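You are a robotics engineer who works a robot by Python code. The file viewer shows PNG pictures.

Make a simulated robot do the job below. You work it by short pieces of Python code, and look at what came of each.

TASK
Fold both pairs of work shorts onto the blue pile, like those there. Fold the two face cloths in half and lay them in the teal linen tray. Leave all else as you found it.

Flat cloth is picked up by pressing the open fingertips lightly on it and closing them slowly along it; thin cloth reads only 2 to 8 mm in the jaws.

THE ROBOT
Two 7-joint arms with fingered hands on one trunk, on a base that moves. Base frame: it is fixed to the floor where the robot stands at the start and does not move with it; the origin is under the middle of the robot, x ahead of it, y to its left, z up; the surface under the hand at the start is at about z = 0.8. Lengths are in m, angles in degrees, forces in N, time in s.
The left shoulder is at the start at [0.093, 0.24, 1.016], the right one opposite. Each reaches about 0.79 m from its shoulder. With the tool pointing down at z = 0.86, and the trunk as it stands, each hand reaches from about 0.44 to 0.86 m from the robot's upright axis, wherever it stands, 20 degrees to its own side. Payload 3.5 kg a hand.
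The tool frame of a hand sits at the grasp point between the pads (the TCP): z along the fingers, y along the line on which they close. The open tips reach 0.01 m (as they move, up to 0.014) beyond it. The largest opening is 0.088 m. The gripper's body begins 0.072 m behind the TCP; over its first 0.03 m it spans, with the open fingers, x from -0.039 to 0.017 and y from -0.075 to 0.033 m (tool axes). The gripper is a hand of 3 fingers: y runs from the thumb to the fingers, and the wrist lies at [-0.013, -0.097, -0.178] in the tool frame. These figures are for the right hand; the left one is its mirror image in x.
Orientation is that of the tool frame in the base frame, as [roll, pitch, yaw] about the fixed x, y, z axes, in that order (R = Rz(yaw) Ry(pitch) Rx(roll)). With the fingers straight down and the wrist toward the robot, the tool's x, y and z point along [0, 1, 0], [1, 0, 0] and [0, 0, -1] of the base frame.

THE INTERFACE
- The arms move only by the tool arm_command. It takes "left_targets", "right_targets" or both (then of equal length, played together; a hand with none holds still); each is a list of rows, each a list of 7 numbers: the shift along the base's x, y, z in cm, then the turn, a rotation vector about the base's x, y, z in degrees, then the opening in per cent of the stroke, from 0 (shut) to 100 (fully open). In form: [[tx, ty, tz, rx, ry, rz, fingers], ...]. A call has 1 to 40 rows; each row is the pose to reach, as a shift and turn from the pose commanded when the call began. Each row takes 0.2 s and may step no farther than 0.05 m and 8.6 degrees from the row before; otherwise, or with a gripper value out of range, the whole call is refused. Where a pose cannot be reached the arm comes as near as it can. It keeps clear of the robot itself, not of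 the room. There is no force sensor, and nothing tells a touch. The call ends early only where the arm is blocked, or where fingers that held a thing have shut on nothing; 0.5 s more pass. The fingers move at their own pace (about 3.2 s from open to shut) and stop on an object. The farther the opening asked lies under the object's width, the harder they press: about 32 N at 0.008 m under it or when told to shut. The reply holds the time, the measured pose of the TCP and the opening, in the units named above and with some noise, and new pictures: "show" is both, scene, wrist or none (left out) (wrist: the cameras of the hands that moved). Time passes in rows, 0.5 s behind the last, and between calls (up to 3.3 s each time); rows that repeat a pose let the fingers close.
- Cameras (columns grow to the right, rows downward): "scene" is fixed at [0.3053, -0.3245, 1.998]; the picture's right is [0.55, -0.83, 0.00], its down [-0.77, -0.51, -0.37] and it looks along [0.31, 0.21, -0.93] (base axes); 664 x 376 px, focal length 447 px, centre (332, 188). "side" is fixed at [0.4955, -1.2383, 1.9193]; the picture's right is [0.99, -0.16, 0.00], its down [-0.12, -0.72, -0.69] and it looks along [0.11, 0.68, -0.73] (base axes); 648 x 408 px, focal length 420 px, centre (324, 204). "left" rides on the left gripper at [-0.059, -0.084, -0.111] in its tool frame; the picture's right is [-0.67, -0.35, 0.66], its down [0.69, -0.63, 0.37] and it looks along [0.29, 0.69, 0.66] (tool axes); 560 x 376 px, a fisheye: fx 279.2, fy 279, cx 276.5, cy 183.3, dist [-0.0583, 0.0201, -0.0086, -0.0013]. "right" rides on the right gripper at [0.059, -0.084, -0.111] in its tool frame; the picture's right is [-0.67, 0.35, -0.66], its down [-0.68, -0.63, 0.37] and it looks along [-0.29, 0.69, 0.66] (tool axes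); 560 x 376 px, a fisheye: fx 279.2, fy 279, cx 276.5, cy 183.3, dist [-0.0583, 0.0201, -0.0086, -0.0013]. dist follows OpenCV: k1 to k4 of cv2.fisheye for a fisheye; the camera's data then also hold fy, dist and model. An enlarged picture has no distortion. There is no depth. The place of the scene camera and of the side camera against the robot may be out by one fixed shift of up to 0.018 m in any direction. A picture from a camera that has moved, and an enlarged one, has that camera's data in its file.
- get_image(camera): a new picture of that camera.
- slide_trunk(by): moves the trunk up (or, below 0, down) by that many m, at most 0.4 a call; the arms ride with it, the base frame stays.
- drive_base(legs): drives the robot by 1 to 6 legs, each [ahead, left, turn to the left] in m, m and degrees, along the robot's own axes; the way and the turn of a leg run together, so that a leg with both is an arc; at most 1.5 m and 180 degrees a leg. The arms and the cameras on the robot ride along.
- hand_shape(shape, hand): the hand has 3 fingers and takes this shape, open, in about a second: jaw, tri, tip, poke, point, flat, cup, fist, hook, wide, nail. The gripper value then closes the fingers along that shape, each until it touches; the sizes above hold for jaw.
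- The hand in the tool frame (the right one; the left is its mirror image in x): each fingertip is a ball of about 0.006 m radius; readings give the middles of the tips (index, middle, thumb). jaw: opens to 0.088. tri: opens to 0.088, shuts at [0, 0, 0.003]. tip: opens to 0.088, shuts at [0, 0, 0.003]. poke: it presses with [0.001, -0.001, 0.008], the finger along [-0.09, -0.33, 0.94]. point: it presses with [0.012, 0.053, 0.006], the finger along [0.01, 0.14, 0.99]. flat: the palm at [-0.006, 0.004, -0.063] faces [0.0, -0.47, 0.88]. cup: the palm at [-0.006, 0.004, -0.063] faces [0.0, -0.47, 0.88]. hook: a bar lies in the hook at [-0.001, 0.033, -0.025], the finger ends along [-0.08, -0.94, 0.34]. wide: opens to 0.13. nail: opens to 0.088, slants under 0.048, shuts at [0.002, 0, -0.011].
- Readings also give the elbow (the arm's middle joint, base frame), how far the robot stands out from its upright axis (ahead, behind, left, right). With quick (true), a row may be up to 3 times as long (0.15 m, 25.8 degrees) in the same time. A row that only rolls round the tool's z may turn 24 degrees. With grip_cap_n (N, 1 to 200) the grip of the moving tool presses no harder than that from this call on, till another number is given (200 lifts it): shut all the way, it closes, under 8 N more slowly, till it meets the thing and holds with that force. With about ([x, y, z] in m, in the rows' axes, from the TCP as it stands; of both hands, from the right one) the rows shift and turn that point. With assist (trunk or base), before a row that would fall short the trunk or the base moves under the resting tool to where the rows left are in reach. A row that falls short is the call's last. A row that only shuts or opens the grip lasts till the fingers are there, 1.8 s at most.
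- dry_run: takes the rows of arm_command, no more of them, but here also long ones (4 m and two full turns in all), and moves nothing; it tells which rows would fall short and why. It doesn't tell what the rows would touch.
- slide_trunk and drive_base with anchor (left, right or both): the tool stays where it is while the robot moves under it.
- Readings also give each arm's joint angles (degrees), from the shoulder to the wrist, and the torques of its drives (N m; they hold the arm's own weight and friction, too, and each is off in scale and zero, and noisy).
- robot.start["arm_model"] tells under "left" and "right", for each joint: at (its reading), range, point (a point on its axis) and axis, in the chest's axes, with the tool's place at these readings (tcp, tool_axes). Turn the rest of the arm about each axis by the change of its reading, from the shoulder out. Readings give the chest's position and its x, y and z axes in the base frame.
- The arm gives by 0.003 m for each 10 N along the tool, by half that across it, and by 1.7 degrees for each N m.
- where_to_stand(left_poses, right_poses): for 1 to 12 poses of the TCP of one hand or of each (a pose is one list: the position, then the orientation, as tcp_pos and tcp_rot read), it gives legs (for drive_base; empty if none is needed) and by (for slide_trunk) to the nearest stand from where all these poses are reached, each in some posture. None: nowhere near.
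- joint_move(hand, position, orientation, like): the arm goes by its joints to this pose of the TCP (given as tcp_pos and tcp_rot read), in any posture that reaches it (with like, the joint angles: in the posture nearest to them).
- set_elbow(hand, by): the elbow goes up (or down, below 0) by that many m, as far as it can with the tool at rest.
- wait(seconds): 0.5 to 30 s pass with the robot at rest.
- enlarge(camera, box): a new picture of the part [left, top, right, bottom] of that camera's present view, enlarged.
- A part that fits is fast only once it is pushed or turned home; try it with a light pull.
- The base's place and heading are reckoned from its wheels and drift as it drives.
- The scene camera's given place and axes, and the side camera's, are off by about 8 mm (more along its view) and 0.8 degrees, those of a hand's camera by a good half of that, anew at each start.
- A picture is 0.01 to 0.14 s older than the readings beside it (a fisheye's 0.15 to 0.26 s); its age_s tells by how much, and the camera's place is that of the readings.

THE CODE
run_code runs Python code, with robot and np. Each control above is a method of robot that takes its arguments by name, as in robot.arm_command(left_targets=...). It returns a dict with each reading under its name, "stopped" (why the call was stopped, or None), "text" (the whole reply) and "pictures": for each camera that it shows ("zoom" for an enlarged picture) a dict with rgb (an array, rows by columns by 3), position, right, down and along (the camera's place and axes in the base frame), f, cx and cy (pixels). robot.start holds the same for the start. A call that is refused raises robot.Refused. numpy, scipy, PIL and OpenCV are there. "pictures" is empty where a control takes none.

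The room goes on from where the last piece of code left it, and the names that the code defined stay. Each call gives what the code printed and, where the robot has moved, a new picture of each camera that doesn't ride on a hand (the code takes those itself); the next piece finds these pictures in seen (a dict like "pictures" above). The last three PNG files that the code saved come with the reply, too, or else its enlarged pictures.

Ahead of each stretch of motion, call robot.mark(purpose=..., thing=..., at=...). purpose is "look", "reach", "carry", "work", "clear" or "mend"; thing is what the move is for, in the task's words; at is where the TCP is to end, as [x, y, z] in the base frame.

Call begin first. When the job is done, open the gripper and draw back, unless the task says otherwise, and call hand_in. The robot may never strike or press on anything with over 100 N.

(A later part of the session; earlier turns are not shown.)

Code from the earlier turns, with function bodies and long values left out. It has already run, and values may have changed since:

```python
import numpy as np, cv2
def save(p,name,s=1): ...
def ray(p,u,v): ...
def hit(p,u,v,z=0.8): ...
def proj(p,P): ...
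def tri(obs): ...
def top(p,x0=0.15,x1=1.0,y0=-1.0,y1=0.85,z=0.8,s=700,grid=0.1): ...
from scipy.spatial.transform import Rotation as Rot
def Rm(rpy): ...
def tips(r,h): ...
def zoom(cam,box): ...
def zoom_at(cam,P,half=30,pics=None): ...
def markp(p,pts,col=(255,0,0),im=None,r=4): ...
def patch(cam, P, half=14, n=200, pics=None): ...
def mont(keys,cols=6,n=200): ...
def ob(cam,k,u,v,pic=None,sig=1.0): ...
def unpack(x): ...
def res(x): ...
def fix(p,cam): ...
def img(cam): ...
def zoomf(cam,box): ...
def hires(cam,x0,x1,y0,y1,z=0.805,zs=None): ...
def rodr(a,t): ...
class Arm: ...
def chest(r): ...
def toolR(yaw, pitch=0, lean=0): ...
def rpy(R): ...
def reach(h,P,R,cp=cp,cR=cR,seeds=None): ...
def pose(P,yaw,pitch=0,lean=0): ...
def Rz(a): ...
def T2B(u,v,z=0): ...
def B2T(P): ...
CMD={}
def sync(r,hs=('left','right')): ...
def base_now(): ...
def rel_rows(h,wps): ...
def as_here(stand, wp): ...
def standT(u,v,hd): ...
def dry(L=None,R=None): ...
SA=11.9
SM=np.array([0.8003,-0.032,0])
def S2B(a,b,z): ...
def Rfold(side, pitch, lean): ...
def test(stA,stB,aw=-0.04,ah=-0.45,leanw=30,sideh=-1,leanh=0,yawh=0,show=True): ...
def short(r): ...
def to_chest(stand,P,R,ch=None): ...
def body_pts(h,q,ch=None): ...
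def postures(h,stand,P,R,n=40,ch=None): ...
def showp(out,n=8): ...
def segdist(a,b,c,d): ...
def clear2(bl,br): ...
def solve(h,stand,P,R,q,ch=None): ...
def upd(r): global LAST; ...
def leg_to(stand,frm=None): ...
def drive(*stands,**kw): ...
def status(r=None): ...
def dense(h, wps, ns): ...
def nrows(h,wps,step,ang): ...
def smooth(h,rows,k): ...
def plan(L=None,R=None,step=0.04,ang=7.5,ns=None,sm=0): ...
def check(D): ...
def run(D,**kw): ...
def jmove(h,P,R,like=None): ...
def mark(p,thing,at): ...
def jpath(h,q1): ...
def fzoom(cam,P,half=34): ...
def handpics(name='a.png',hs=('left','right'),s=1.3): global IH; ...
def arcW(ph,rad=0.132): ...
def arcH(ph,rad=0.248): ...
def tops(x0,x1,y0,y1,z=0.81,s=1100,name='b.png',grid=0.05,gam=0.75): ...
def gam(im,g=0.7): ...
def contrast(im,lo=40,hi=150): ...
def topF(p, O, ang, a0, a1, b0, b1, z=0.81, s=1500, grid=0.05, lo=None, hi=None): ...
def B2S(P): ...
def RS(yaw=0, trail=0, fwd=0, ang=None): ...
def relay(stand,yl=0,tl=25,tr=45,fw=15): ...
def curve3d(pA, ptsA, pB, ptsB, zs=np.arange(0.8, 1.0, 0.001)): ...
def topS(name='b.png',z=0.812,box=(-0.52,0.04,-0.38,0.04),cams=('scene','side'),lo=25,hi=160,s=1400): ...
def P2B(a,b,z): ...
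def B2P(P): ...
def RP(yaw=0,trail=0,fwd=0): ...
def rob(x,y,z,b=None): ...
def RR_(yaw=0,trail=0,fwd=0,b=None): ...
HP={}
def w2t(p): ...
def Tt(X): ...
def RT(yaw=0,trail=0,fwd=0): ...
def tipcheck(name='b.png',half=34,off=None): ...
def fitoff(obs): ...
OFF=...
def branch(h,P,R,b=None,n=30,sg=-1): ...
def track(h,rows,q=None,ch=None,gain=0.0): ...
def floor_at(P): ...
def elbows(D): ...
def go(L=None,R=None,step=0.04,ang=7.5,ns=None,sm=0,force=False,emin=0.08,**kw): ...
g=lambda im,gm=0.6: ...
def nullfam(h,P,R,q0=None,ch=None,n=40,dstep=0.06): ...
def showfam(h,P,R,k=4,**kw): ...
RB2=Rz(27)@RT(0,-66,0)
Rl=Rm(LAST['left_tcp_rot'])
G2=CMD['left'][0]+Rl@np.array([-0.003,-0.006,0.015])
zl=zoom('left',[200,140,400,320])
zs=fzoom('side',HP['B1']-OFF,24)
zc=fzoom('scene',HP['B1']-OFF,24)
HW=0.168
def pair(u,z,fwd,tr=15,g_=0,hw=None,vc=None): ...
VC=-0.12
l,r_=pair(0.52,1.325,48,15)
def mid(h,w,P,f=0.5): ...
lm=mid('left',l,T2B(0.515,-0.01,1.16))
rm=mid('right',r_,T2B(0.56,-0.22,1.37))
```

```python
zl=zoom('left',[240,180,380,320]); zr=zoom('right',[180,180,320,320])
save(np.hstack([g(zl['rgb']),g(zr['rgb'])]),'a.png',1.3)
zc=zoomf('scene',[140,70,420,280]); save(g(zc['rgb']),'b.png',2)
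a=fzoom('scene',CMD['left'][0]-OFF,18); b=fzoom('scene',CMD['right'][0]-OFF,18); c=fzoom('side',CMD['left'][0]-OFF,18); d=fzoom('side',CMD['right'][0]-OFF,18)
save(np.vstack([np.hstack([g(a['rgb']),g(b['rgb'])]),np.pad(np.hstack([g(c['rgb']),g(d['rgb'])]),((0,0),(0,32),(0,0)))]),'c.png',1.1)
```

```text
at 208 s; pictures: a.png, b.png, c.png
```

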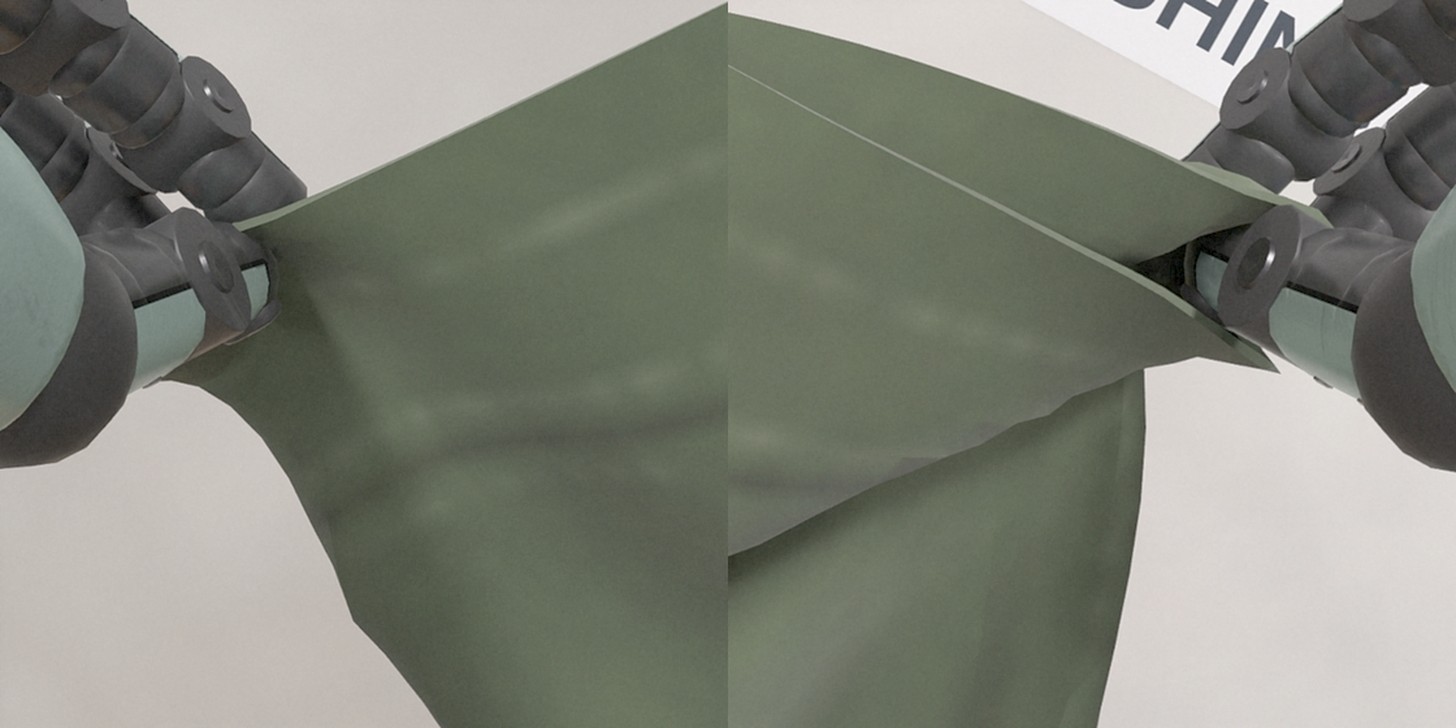

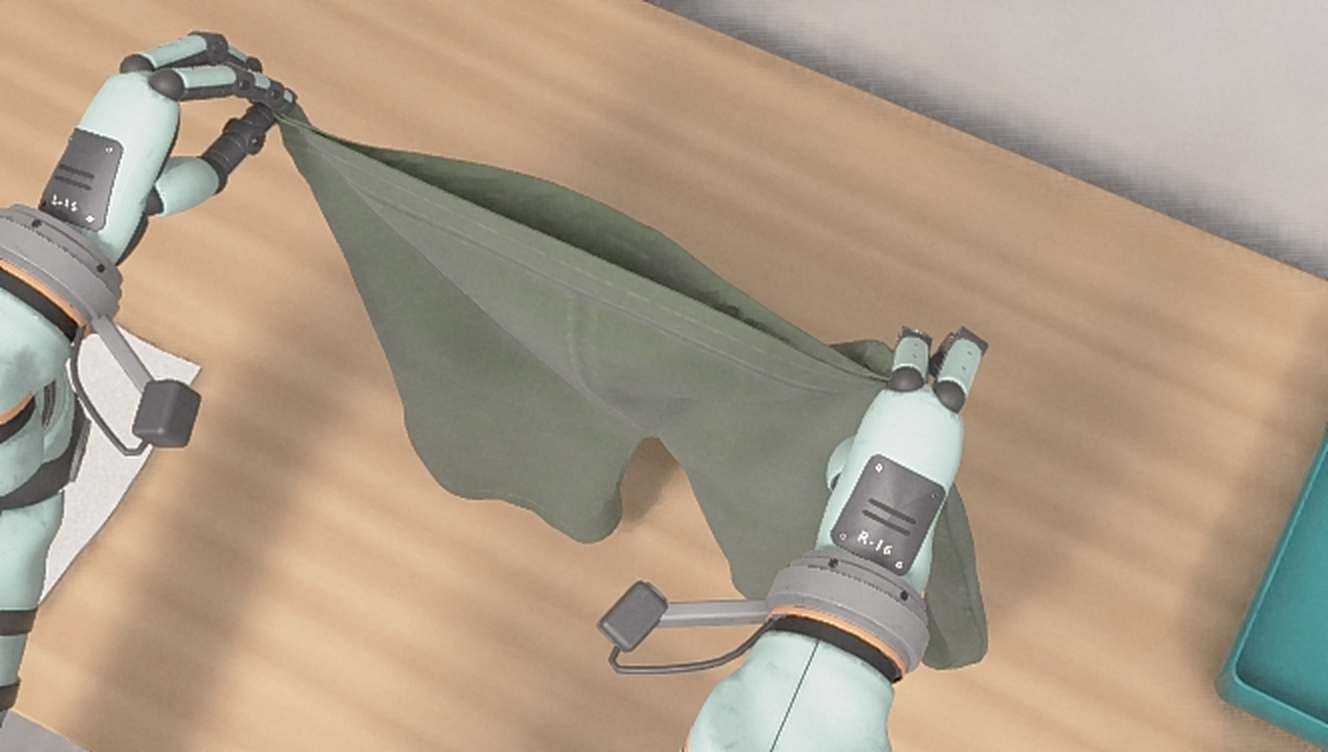

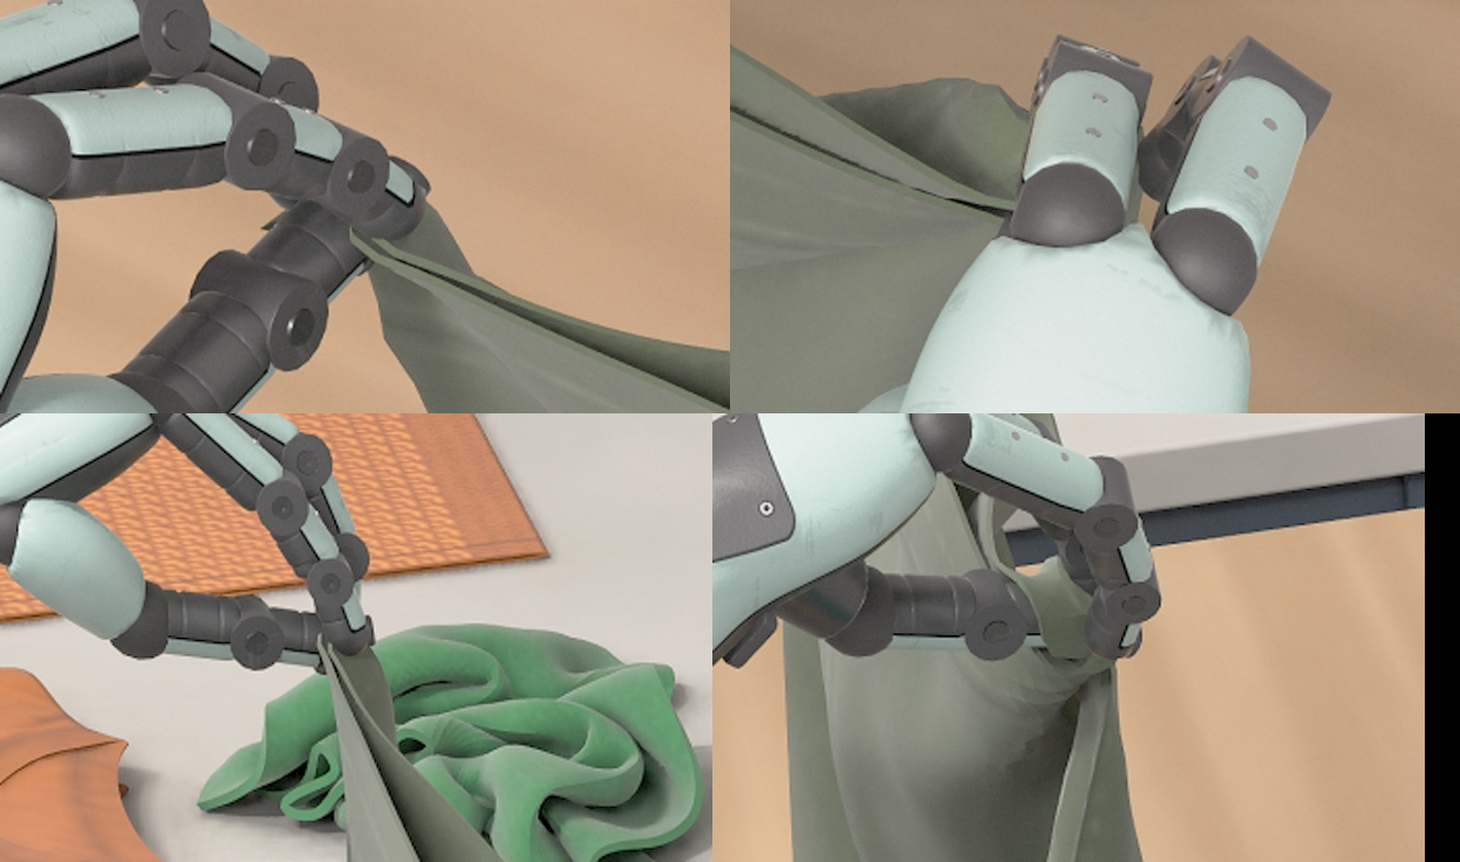

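```python
zs=zoomf('side',[230,20,380,220]); save(g(zs['rgb']),'a.png',1.8); print(zs['rgb'].shape)
b0=base_now(); bT=B2T([b0[0],b0[1],0]); print(bT)
st1=standT(-0.40,-0.115,0); st2=standT(-0.04,-0.115,0)
HW=0.166
wp1=[pair(0.19,1.16,42,12),pair(0.25,1.04,35,12)]
L=[as_here(st1,w[0]) for w in wp1]; R_=[as_here(st1,w[1]) for w in wp1]
wp2=[pair(0.70,0.93,25,10),pair(0.765,0.822,12,8)]
L+=[as_here(st2,w[0]) for w in wp2]; R_+=[as_here(st2,w[1]) for w in wp2]
D=plan(L,R_); print(check(D),elbows(D))
for h in D:
    tr=track(h,D[h]); print(h,[x[1][2].round(3) for x in tr])
    showfam(h,D[h][-1][0],D[h][-1][1],q0=tr[-1][0])
```

```text
(408, 648, 3)
[-0.0569 -0.078   0.    ]
OK {'left': (np.float64(0.102), np.float64(0.173), [80.0, 29.0, -27.0, 52.0, 50.0, -65.0, 47.0]), 'right': (np.float64(0.137), np.float64(0.173), [93.0, 41.0, -67.0, 52.0, 70.0, -50.0, 59.0])}
left [np.float64(1.089), np.float64(1.063), np.float64(1.037), np.float64(1.011), np.float64(0.985), np.float64(0.963), np.float64(0.944), np.float64(0.928), np.float64(0.914), np.float64(0.908), np.float64(0.904), np.float64(0.902), np.float64(0.903), np.float64(0.905), np.float64(0.908), np.float64(0.915), np.float64(0.927)]
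  conv [ 80.  29. -27.  52.  50. -65.  47.]
     [ 94.  -7.  72.  52. -16. -64.  -4.] [0.328 0.096 0.944]
     [ 91.  -6.  62.  52. -10. -67.   2.] [0.326 0.107 0.93 ]
     [ 87.  -3.  52.  52.  -3. -69.   7.] [0.324 0.119 0.919]
     [ 84.  -0.  42.  52.   4. -71.  12.] [0.322 0.134 0.909]
     [ 82.   3.  33.  52.  10. -72.  18.] [0.32  0.15  0.902]
     [ 80.   7.  23.  52.  17. -73.  23.] [0.318 0.168 0.898]
     [ 78.  11.  13.  51.  24. -73.  28.] [0.317 0.186 0.897]
     [ 78.  16.   4.  51.  31. -72.  34.] [0.315 0.205 0.899]
     [ 78.  20.  -6.  51.  37. -70.  38.] [0.314 0.223 0.905]
     [ 79.  25. -16.  51.  44. -68.  43.] [0.314 0.24  0.914]
     [ 80.  29. -27.  52.  50. -65.  47.] [0.314 0.255 0.927]
     [ 83.  33. -37.  52.  56. -62.  51.] [0.315 0.268 0.942]
     [ 86.  36. -48.  52.  61. -58.  54.] [0.316 0.277 0.959]
     [ 89.  39. -58.  52.  66. -54.  57.] [0.317 0.283 0.977]
     [ 93.  41. -69.  52.  71. -49.  60.] [0.319 0.286 0.995]
     [ 98.  42. -80.  52.  76. -44.  62.] [0.321 0.285 1.014]
     [102.  43. -91.  52.  81. -39.  64.] [0.323 0.281 1.032]
     [ 107.   42. -102.   52.   86.  -34.   65.] [0.325 0.274 1.049]
     [ 111.   41. -112.   52.   92.  -29.   65.] [0.328 0.265 1.064]
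     [ 115.   39. -122.   52.   98.  -24.   64.] [0.33  0.254 1.077]
     [ 118.   37. -131.   52.  107.  -20.   61.] [0.332 0.241 1.087]
     [ 118.   37. -131.   52.  107.  -20.   61.] [0.332 0.241 1.087]
right [np.float64(1.161), np.float64(1.151), np.float64(1.141), np.float64(1.131), np.float64(1.12), np.float64(1.107), np.float64(1.093), np.float64(1.08), np.float64(1.066), np.float64(1.054), np.float64(1.043), np.float64(1.032), np.float64(1.022), np.float64(1.014), np.float64(1.007), np.float64(0.999), np.float64(0.99)]
  conv [ 93.  41. -67.  52.  70. -50.  59.]
     [ 82.   2.  35.  51.   9. -72.  16.] [ 0.372 -0.212  0.904]
     [ 80.   6.  25.  51.  16. -72.  21.] [ 0.375 -0.229  0.899]
     [ 79.  10.  16.  51.  22. -73.  27.] [ 0.378 -0.247  0.897]
     [ 78.  15.   6.  51.  29. -72.  32.] [ 0.382 -0.265  0.898]
     [ 78.  19.  -4.  51.  36. -71.  37.] [ 0.387 -0.283  0.903]
     [ 79.  24. -14.  51.  42. -69.  41.] [ 0.391 -0.3    0.912]
     [ 80.  28. -24.  51.  49. -66.  46.] [ 0.395 -0.315  0.923]
     [ 82.  32. -34.  51.  54. -63.  50.] [ 0.399 -0.327  0.938]
     [ 85.  36. -45.  52.  60. -59.  53.] [ 0.403 -0.337  0.954]
     [ 89.  39. -56.  52.  65. -55.  56.] [ 0.406 -0.343  0.972]
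     [ 93.  41. -67.  52.  70. -50.  59.] [ 0.408 -0.346  0.99 ]
     [ 97.  42. -77.  52.  75. -45.  61.] [ 0.41  -0.346  1.008]
     [101.  43. -88.  52.  80. -41.  63.] [ 0.411 -0.342  1.026]
     [106.  42. -99.  52.  85. -36.  64.] [ 0.412 -0.336  1.043]
     [ 110.   41. -110.   52.   91.  -30.   64.] [ 0.412 -0.327  1.059]
     [ 114.   40. -120.   52.   98.  -25.   63.] [ 0.411 -0.316  1.072]
     [ 117.   37. -129.   52.  105.  -21.   61.] [ 0.41  -0.304  1.083]
     [ 119.   35. -137.   52.  114.  -17.   56.] [ 0.408 -0.293  1.091]
     [ 121.   33. -143.   51.  124.  -14.   50.] [ 0.407 -0.283  1.096]
     [ 122.   32. -146.   51.  132.  -12.   45.] [ 0.406 -0.276  1.098]
at 212 s; pictures: scene, side, a.png
```

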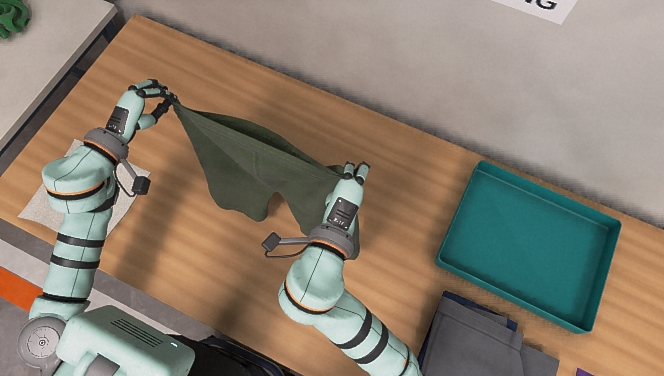

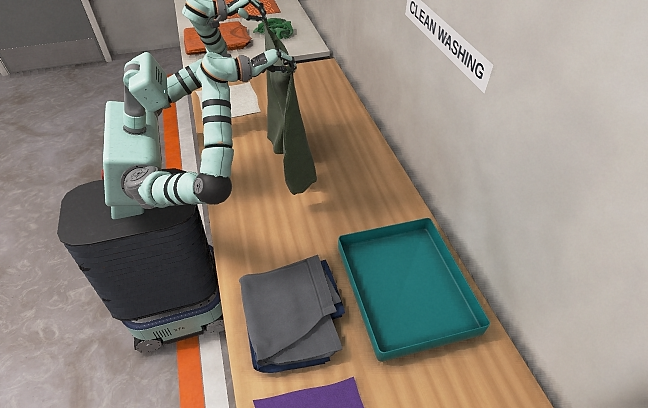

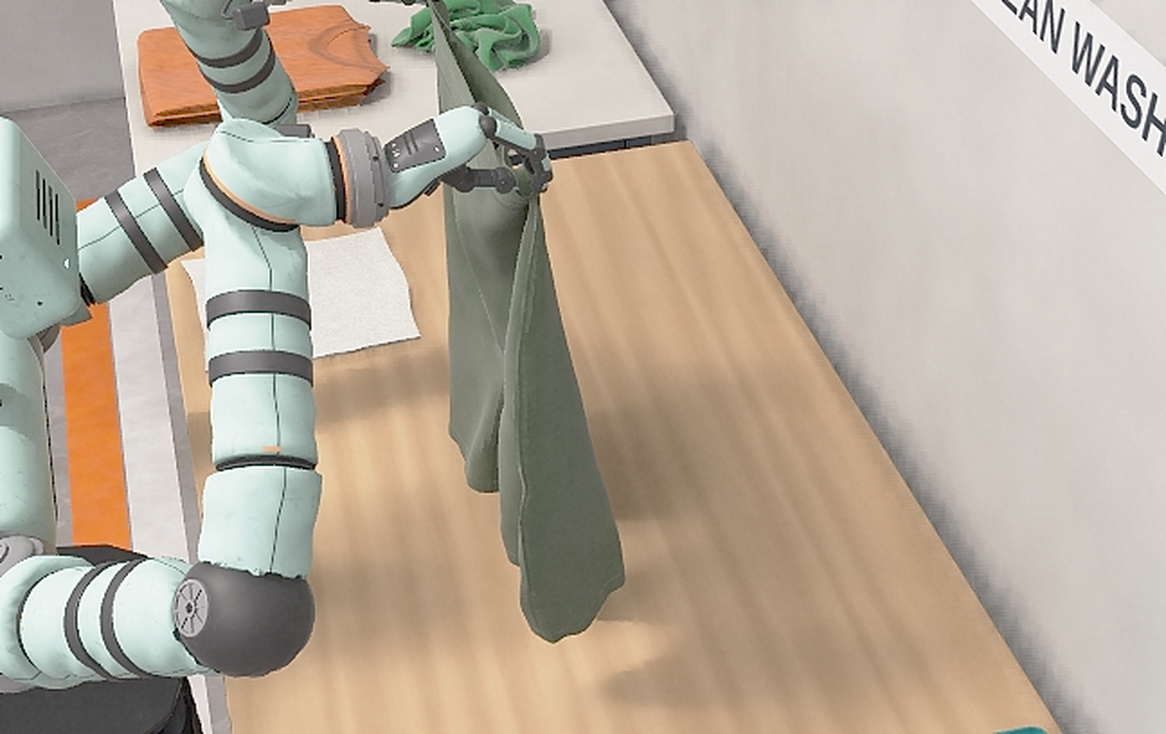

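```python
mark('work','green work shorts: lay them flat over the table edge',T2B(0.18,VC,1.325))
r=drive(st1); status()
S=img('scene'); zs=zoomf('side',[60,10,300,230]); save(g(zs['rgb']),'a.png',1.8)
zc=zoomf('scene',[20,150,380,376]); save(g(zc['rgb']),'b.png',1.8)
```

```text
base [-0.3735, -0.1654, 7.6] t 215.2
left [0.1854, 0.0336, 1.3242] err [0. 0. 0.] w 0.0013 q [114.1, 37.8, -12.1, 99.0, 70.1, -133.8, 95.5] elb [-0.003, 0.171, 1.118]
right [0.2292, -0.2954, 1.3247] err [0. 0. 0.] w 0.0045 q [124.5, 74.9, -43.3, 101.4, 84.7, -98.2, 94.3] elb [-0.012, -0.552, 1.174]
chest [-0.3069, -0.1577, 1.0253] t 215.2
at 216 s; pictures: scene, side, a.png, b.png
```

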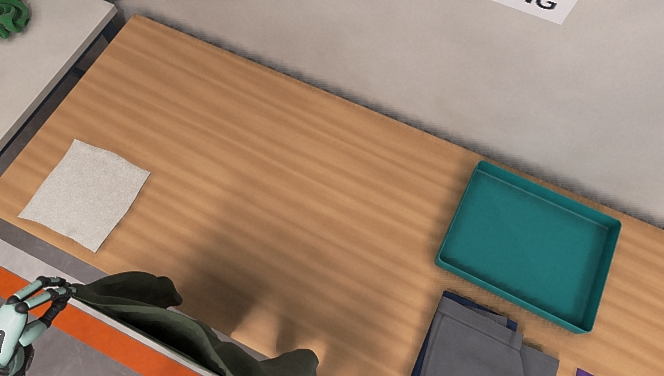

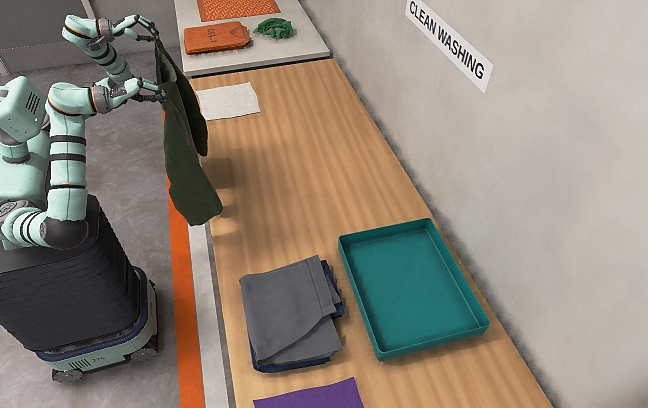

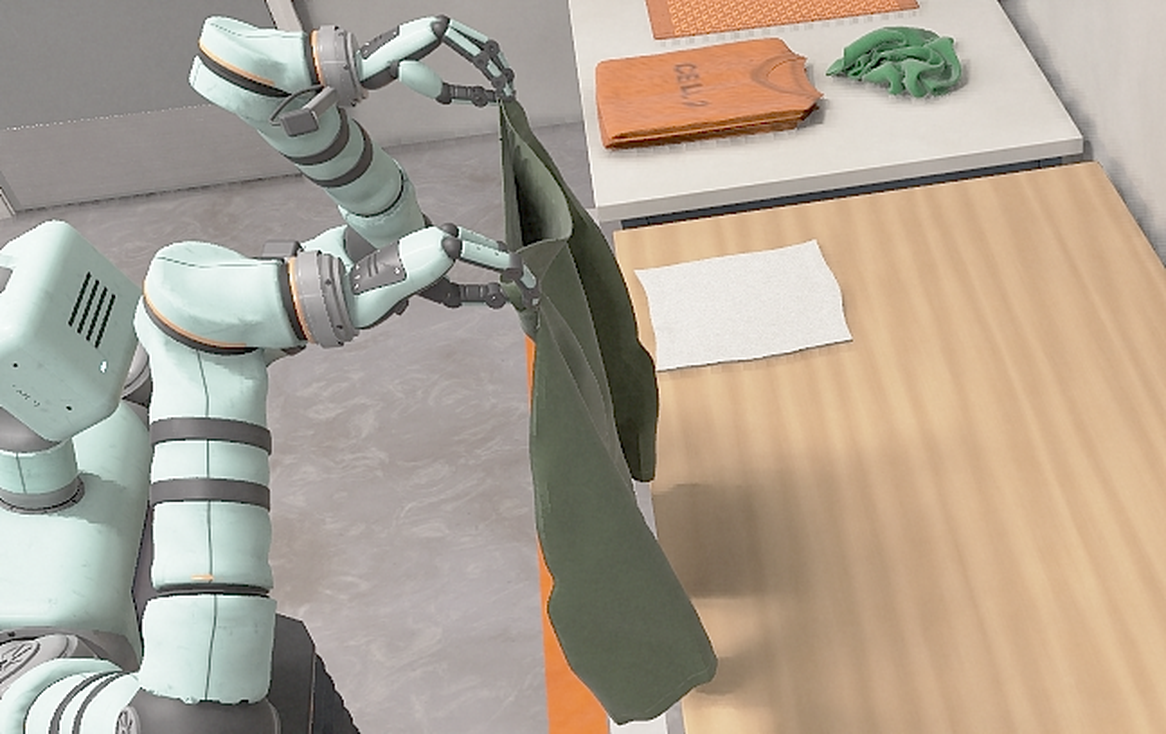

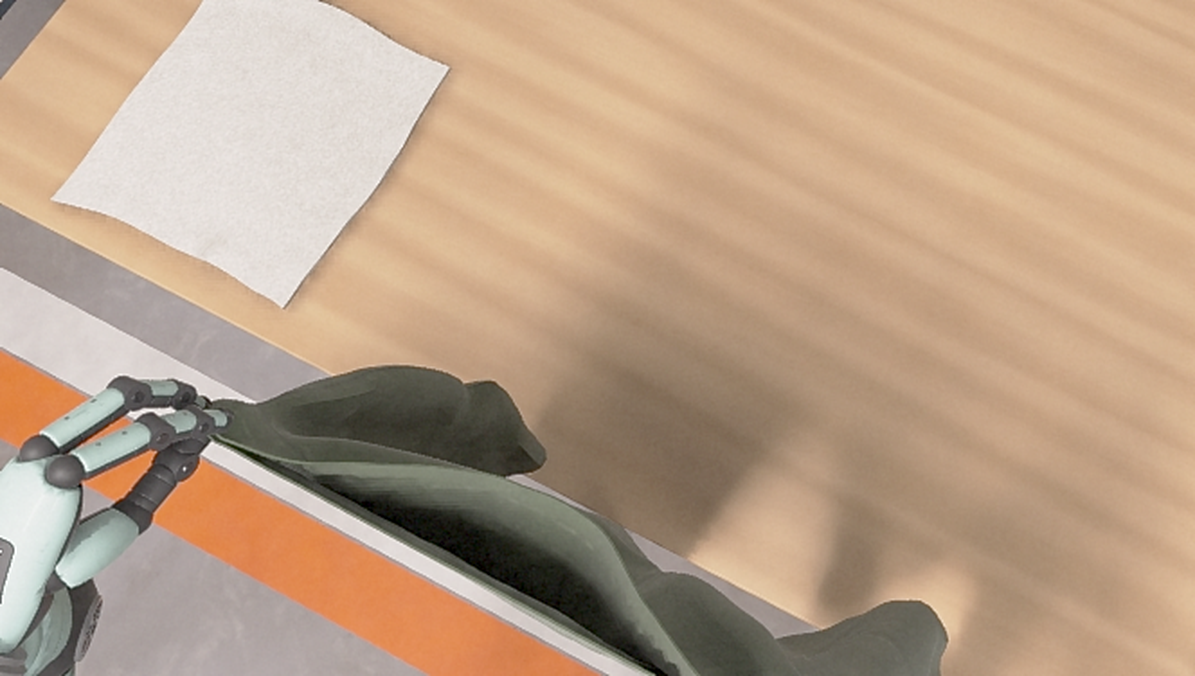

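```python
zs=zoomf('side',[60,10,300,260]); save(g(zs['rgb']),'a.png',1.5)
zc=zoomf('scene',[20,150,380,376]); save(g(zc['rgb']),'b.png',1.5)
handpics('c.png')
```

```text
at 220 s; pictures: a.png, b.png, c.png
```

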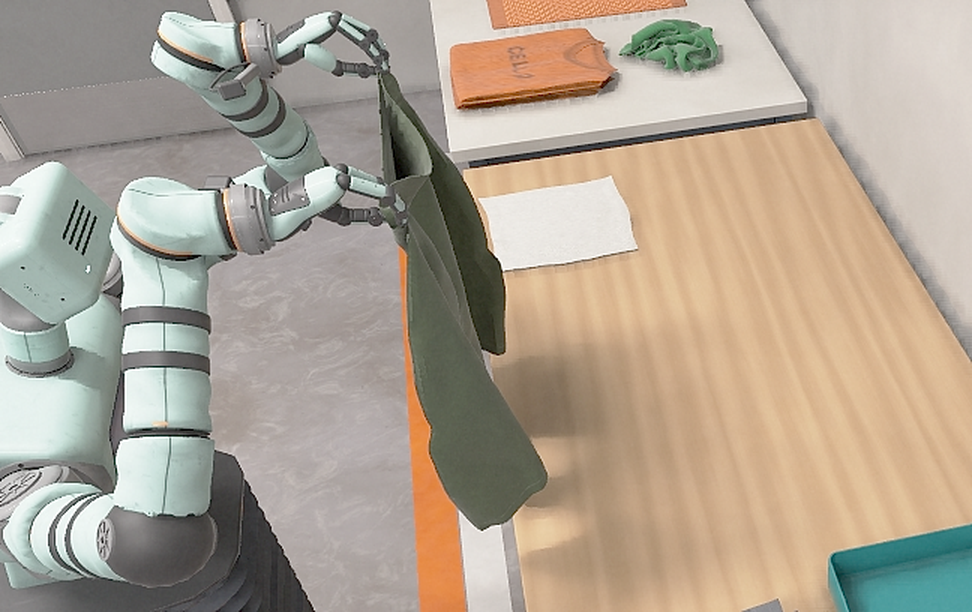

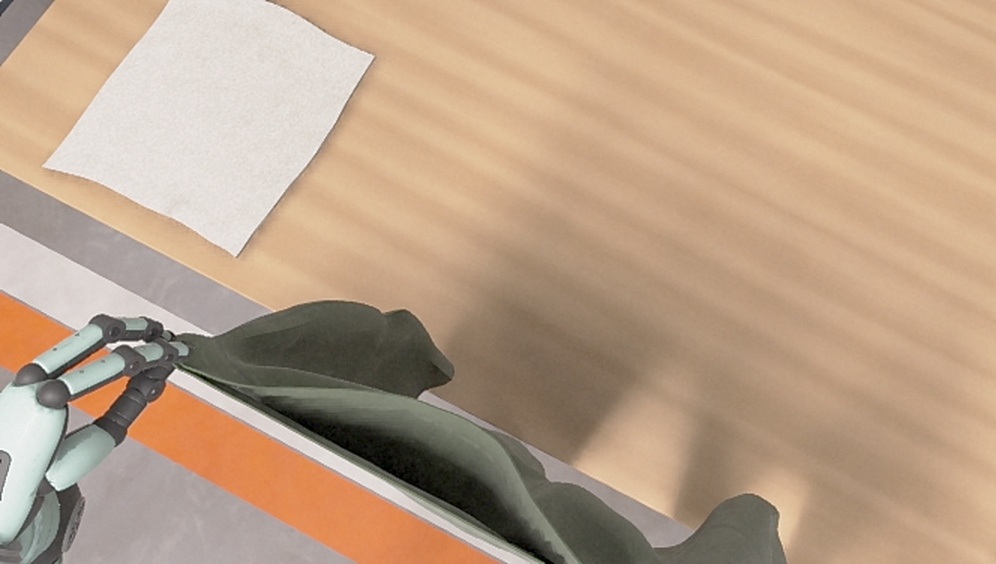

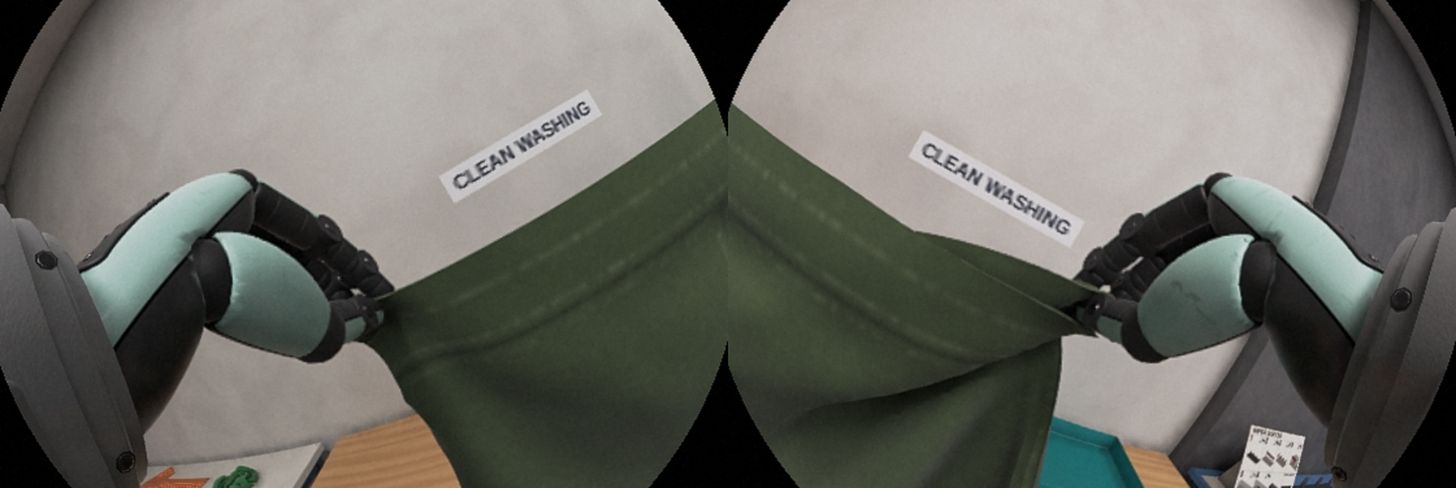

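```python
zs=zoomf('side',[60,10,300,260]); zc=zoomf('scene',[20,150,380,376])
pts=[np.r_[CMD[h][0][:2],z] for h in CMD for z in np.arange(0.8,1.33,0.05)]
save(g(markp(w2t(zs),pts)),'a.png',1.5); save(g(markp(w2t(zc),pts)),'b.png',1.5)
print([B2T(CMD[h][0]) for h in CMD])
```

```text
[array([0.1883, 0.0075, 1.3242]), array([ 0.1859, -0.3244,  1.3247])]
at 224 s; pictures: a.png, b.png
```

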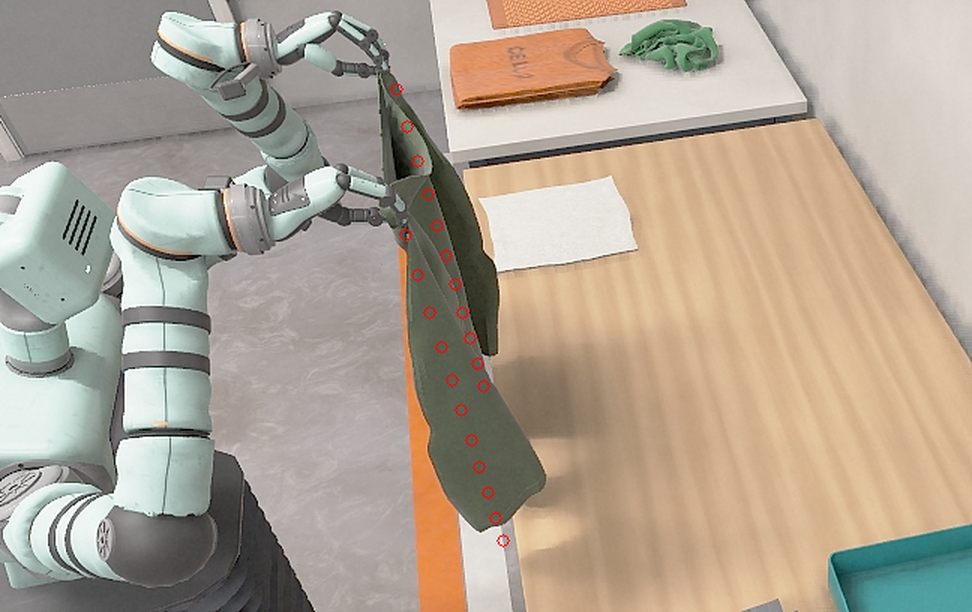

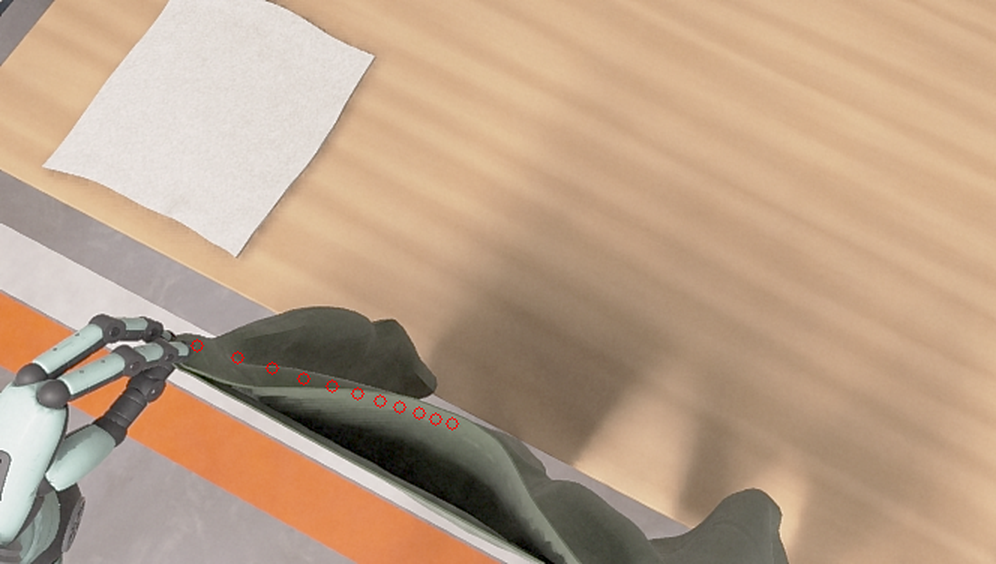

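```python
b0=base_now(); print(B2T([b0[0],b0[1],0]))
VC=-0.135; HW=0.166
wp=[pair(0.125,1.27,46,14),pair(0.115,1.05,34,12),pair(0.135,0.91,26,10),pair(0.23,0.875,22,10),pair(0.40,0.872,20,10)]
D=plan([w[0] for w in wp],[w[1] for w in wp],ns=[3,6,4,4,6],sm=2); print(check(D),elbows(D))
for h in D:
    tr=track(h,D[h]); print(h,[float(x[1][2].round(3)) for x in tr]); print(np.degrees(np.array([x[0] for x in tr])[::3]).round(0))
```

```text
[-0.3929 -0.1118  0.    ]
OK {'left': (np.float64(0.838), np.float64(0.2), [77.0, 33.0, -28.0, 69.0, 45.0, -69.0, 60.0]), 'right': (np.float64(1.004), np.float64(0.201), [91.0, 51.0, -65.0, 69.0, 60.0, -50.0, 72.0])}
left [1.103, 1.094, 1.089, 1.079, 1.06, 1.037, 1.01, 0.979, 0.941, 0.899, 0.866, 0.848, 0.839, 0.838, 0.841, 0.845, 0.85, 0.858, 0.867, 0.877, 0.888, 0.902, 0.918]
[[ 111.   38.  -10.  106.   77. -142.  102.]
 [ 103.   49.  -13.  124.  102. -156.  127.]
 [  87.   51.  -14.  137.  101. -154.  133.]
 [  67.   41.  -13.  143.   84. -149.  121.]
 [  52.   40.  -18.  140.   58. -124.  100.]
 [  53.   41.  -21.  125.   50. -105.   89.]
 [  61.   39.  -24.  104.   47.  -90.   78.]
 [  72.   35.  -27.   79.   45.  -75.   66.]]
right [1.17, 1.168, 1.164, 1.157, 1.148, 1.138, 1.129, 1.119, 1.107, 1.093, 1.075, 1.057, 1.043, 1.032, 1.024, 1.018, 1.013, 1.009, 1.006, 1.005, 1.004, 1.004, 1.004]
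[[ 124.   77.  -44.  108.   87. -101.   99.]
 [ 120.   84.  -45.  125.   92. -103.  112.]
 [ 108.   89.  -48.  139.   85.  -97.  119.]
 [  93.   89.  -52.  143.   71.  -93.  124.]
 [  80.   83.  -57.  142.   55.  -88.  122.]
 [  79.   75.  -60.  126.   51.  -77.  111.]
 [  83.   66.  -62.  105.   52.  -66.   97.]
 [  89.   55.  -65.   79.   57.  -55.   80.]]
at 227 s; pictures: scene, side
```

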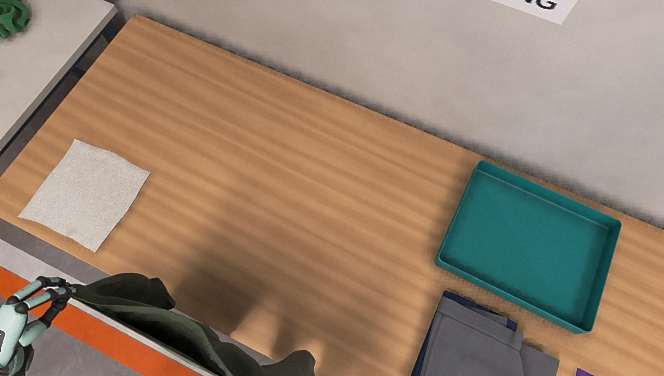

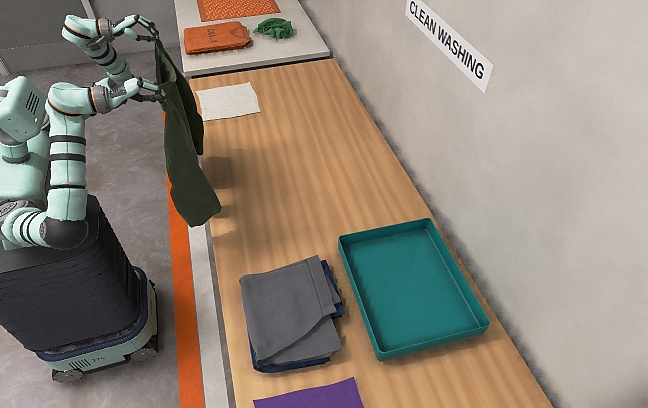

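```python
wp=[pair(0.125,1.28,48,12),pair(0.125,1.07,36,10),pair(0.15,0.92,26,10),pair(0.24,0.875,22,10),pair(0.39,0.87,20,10)]
mark('work','green work shorts: lay them flat over the table edge',wp[-1][0][0])
r=go([w[0] for w in wp],[w[1] for w in wp],ns=[3,6,4,4,6],sm=2); status()
zs=zoomf('side',[130,90,330,290]); save(g(zs['rgb']),'a.png',1.7)
zc=zoomf('scene',[120,190,420,376]); save(g(zc['rgb']),'b.png',1.7)
handpics('c.png')
```

```text
left [0.3801, 0.085, 0.8705] err [-1.8  0.   0.5] w 0.0013 q [77.8, 39.7, -36.9, 74.7, 48.4, -68.7, 69.2] elb [-0.03, 0.224, 0.933]
right [0.4269, -0.2431, 0.8715] err [-1.2  0.7  1.5] w 0.0045 q [91.5, 53.7, -67.2, 74.4, 58.8, -51.4, 77.2] elb [0.062, -0.492, 1.012]
chest [-0.307, -0.1574, 1.0259] t 232.6
at 234 s; pictures: scene, side, a.png, b.png, c.png
```

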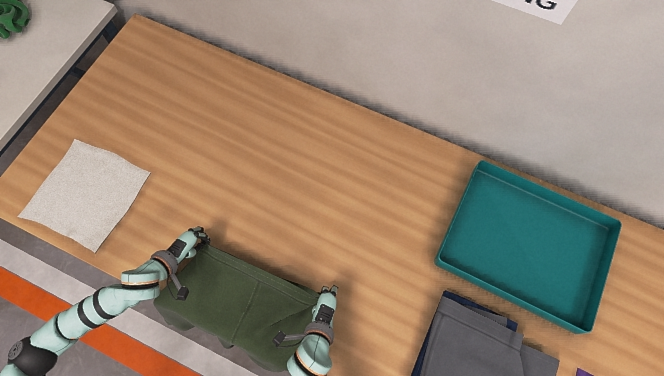

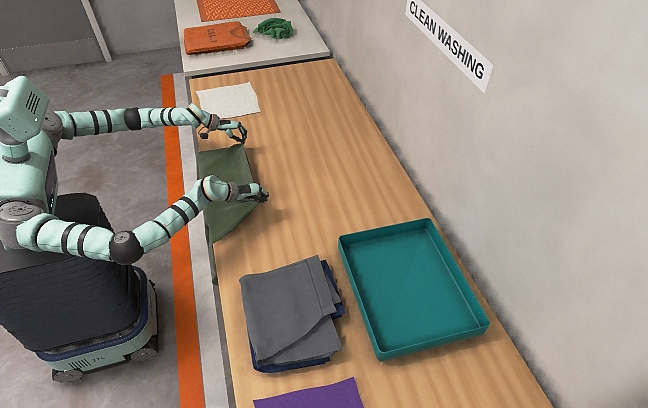

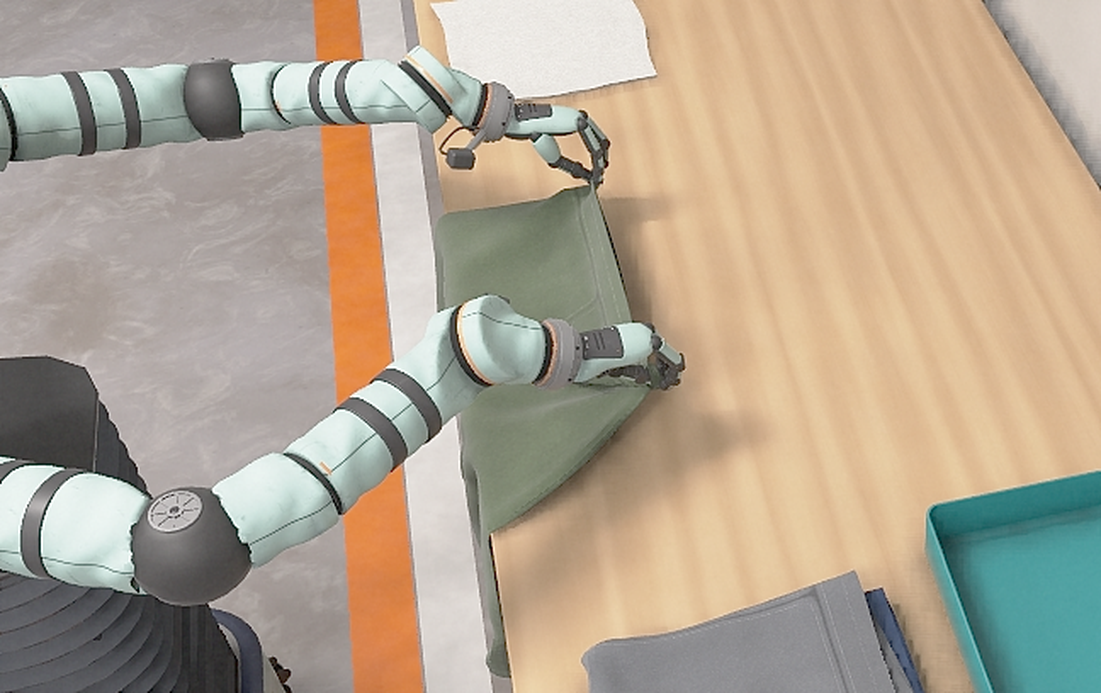

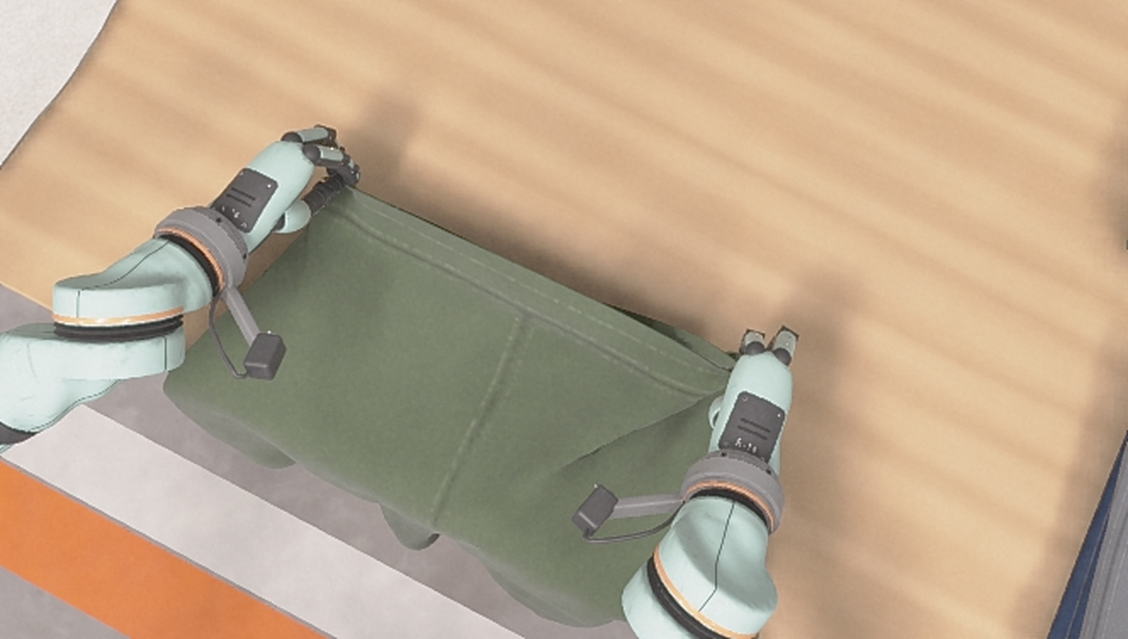

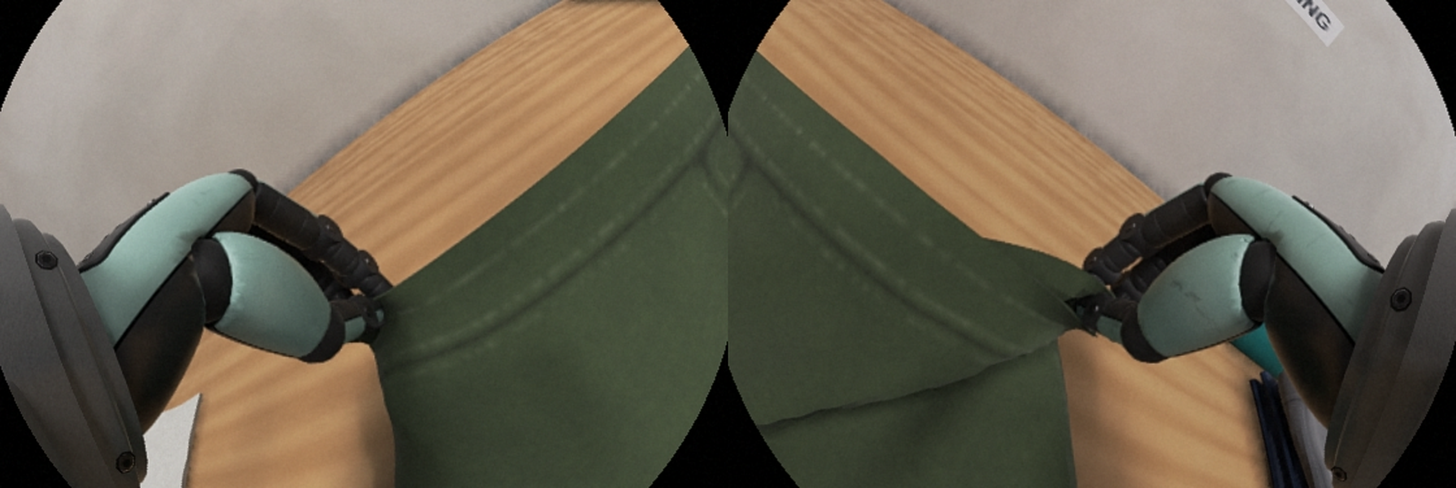

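```python
st2=standT(-0.045,-0.112,0)
mark('work','green work shorts: lay them flat over the table edge',T2B(0.738,0.03,0.87))
r=drive(st2); status(); print([B2T(CMD[h][0]) for h in CMD])
zs=zoomf('side',[160,80,380,280]); save(g(zs['rgb']),'a.png',1.7)
zc=zoomf('scene',[110,110,450,376]); save(g(zc['rgb']),'b.png',1.7)
handpics('c.png')
```

```text
base [-0.0241, -0.116, 7.4] t 237.1
left [0.7288, 0.1356, 0.8702] err [0. 0. 0.] w 0.0013 q [77.8, 39.7, -36.9, 74.8, 48.3, -68.7, 69.3] elb [0.318, 0.273, 0.933]
right [0.7762, -0.1929, 0.871] err [0. 0. 0.] w 0.0045 q [91.5, 53.8, -67.2, 74.5, 58.6, -51.4, 77.4] elb [0.412, -0.443, 1.012]
chest [0.0423, -0.1086, 1.0258] t 237.1
[array([0.7406, 0.0329, 0.8702]), array([ 0.7418, -0.299 ,  0.871 ])]
at 237 s; pictures: scene, side, a.png, b.png, c.png
```

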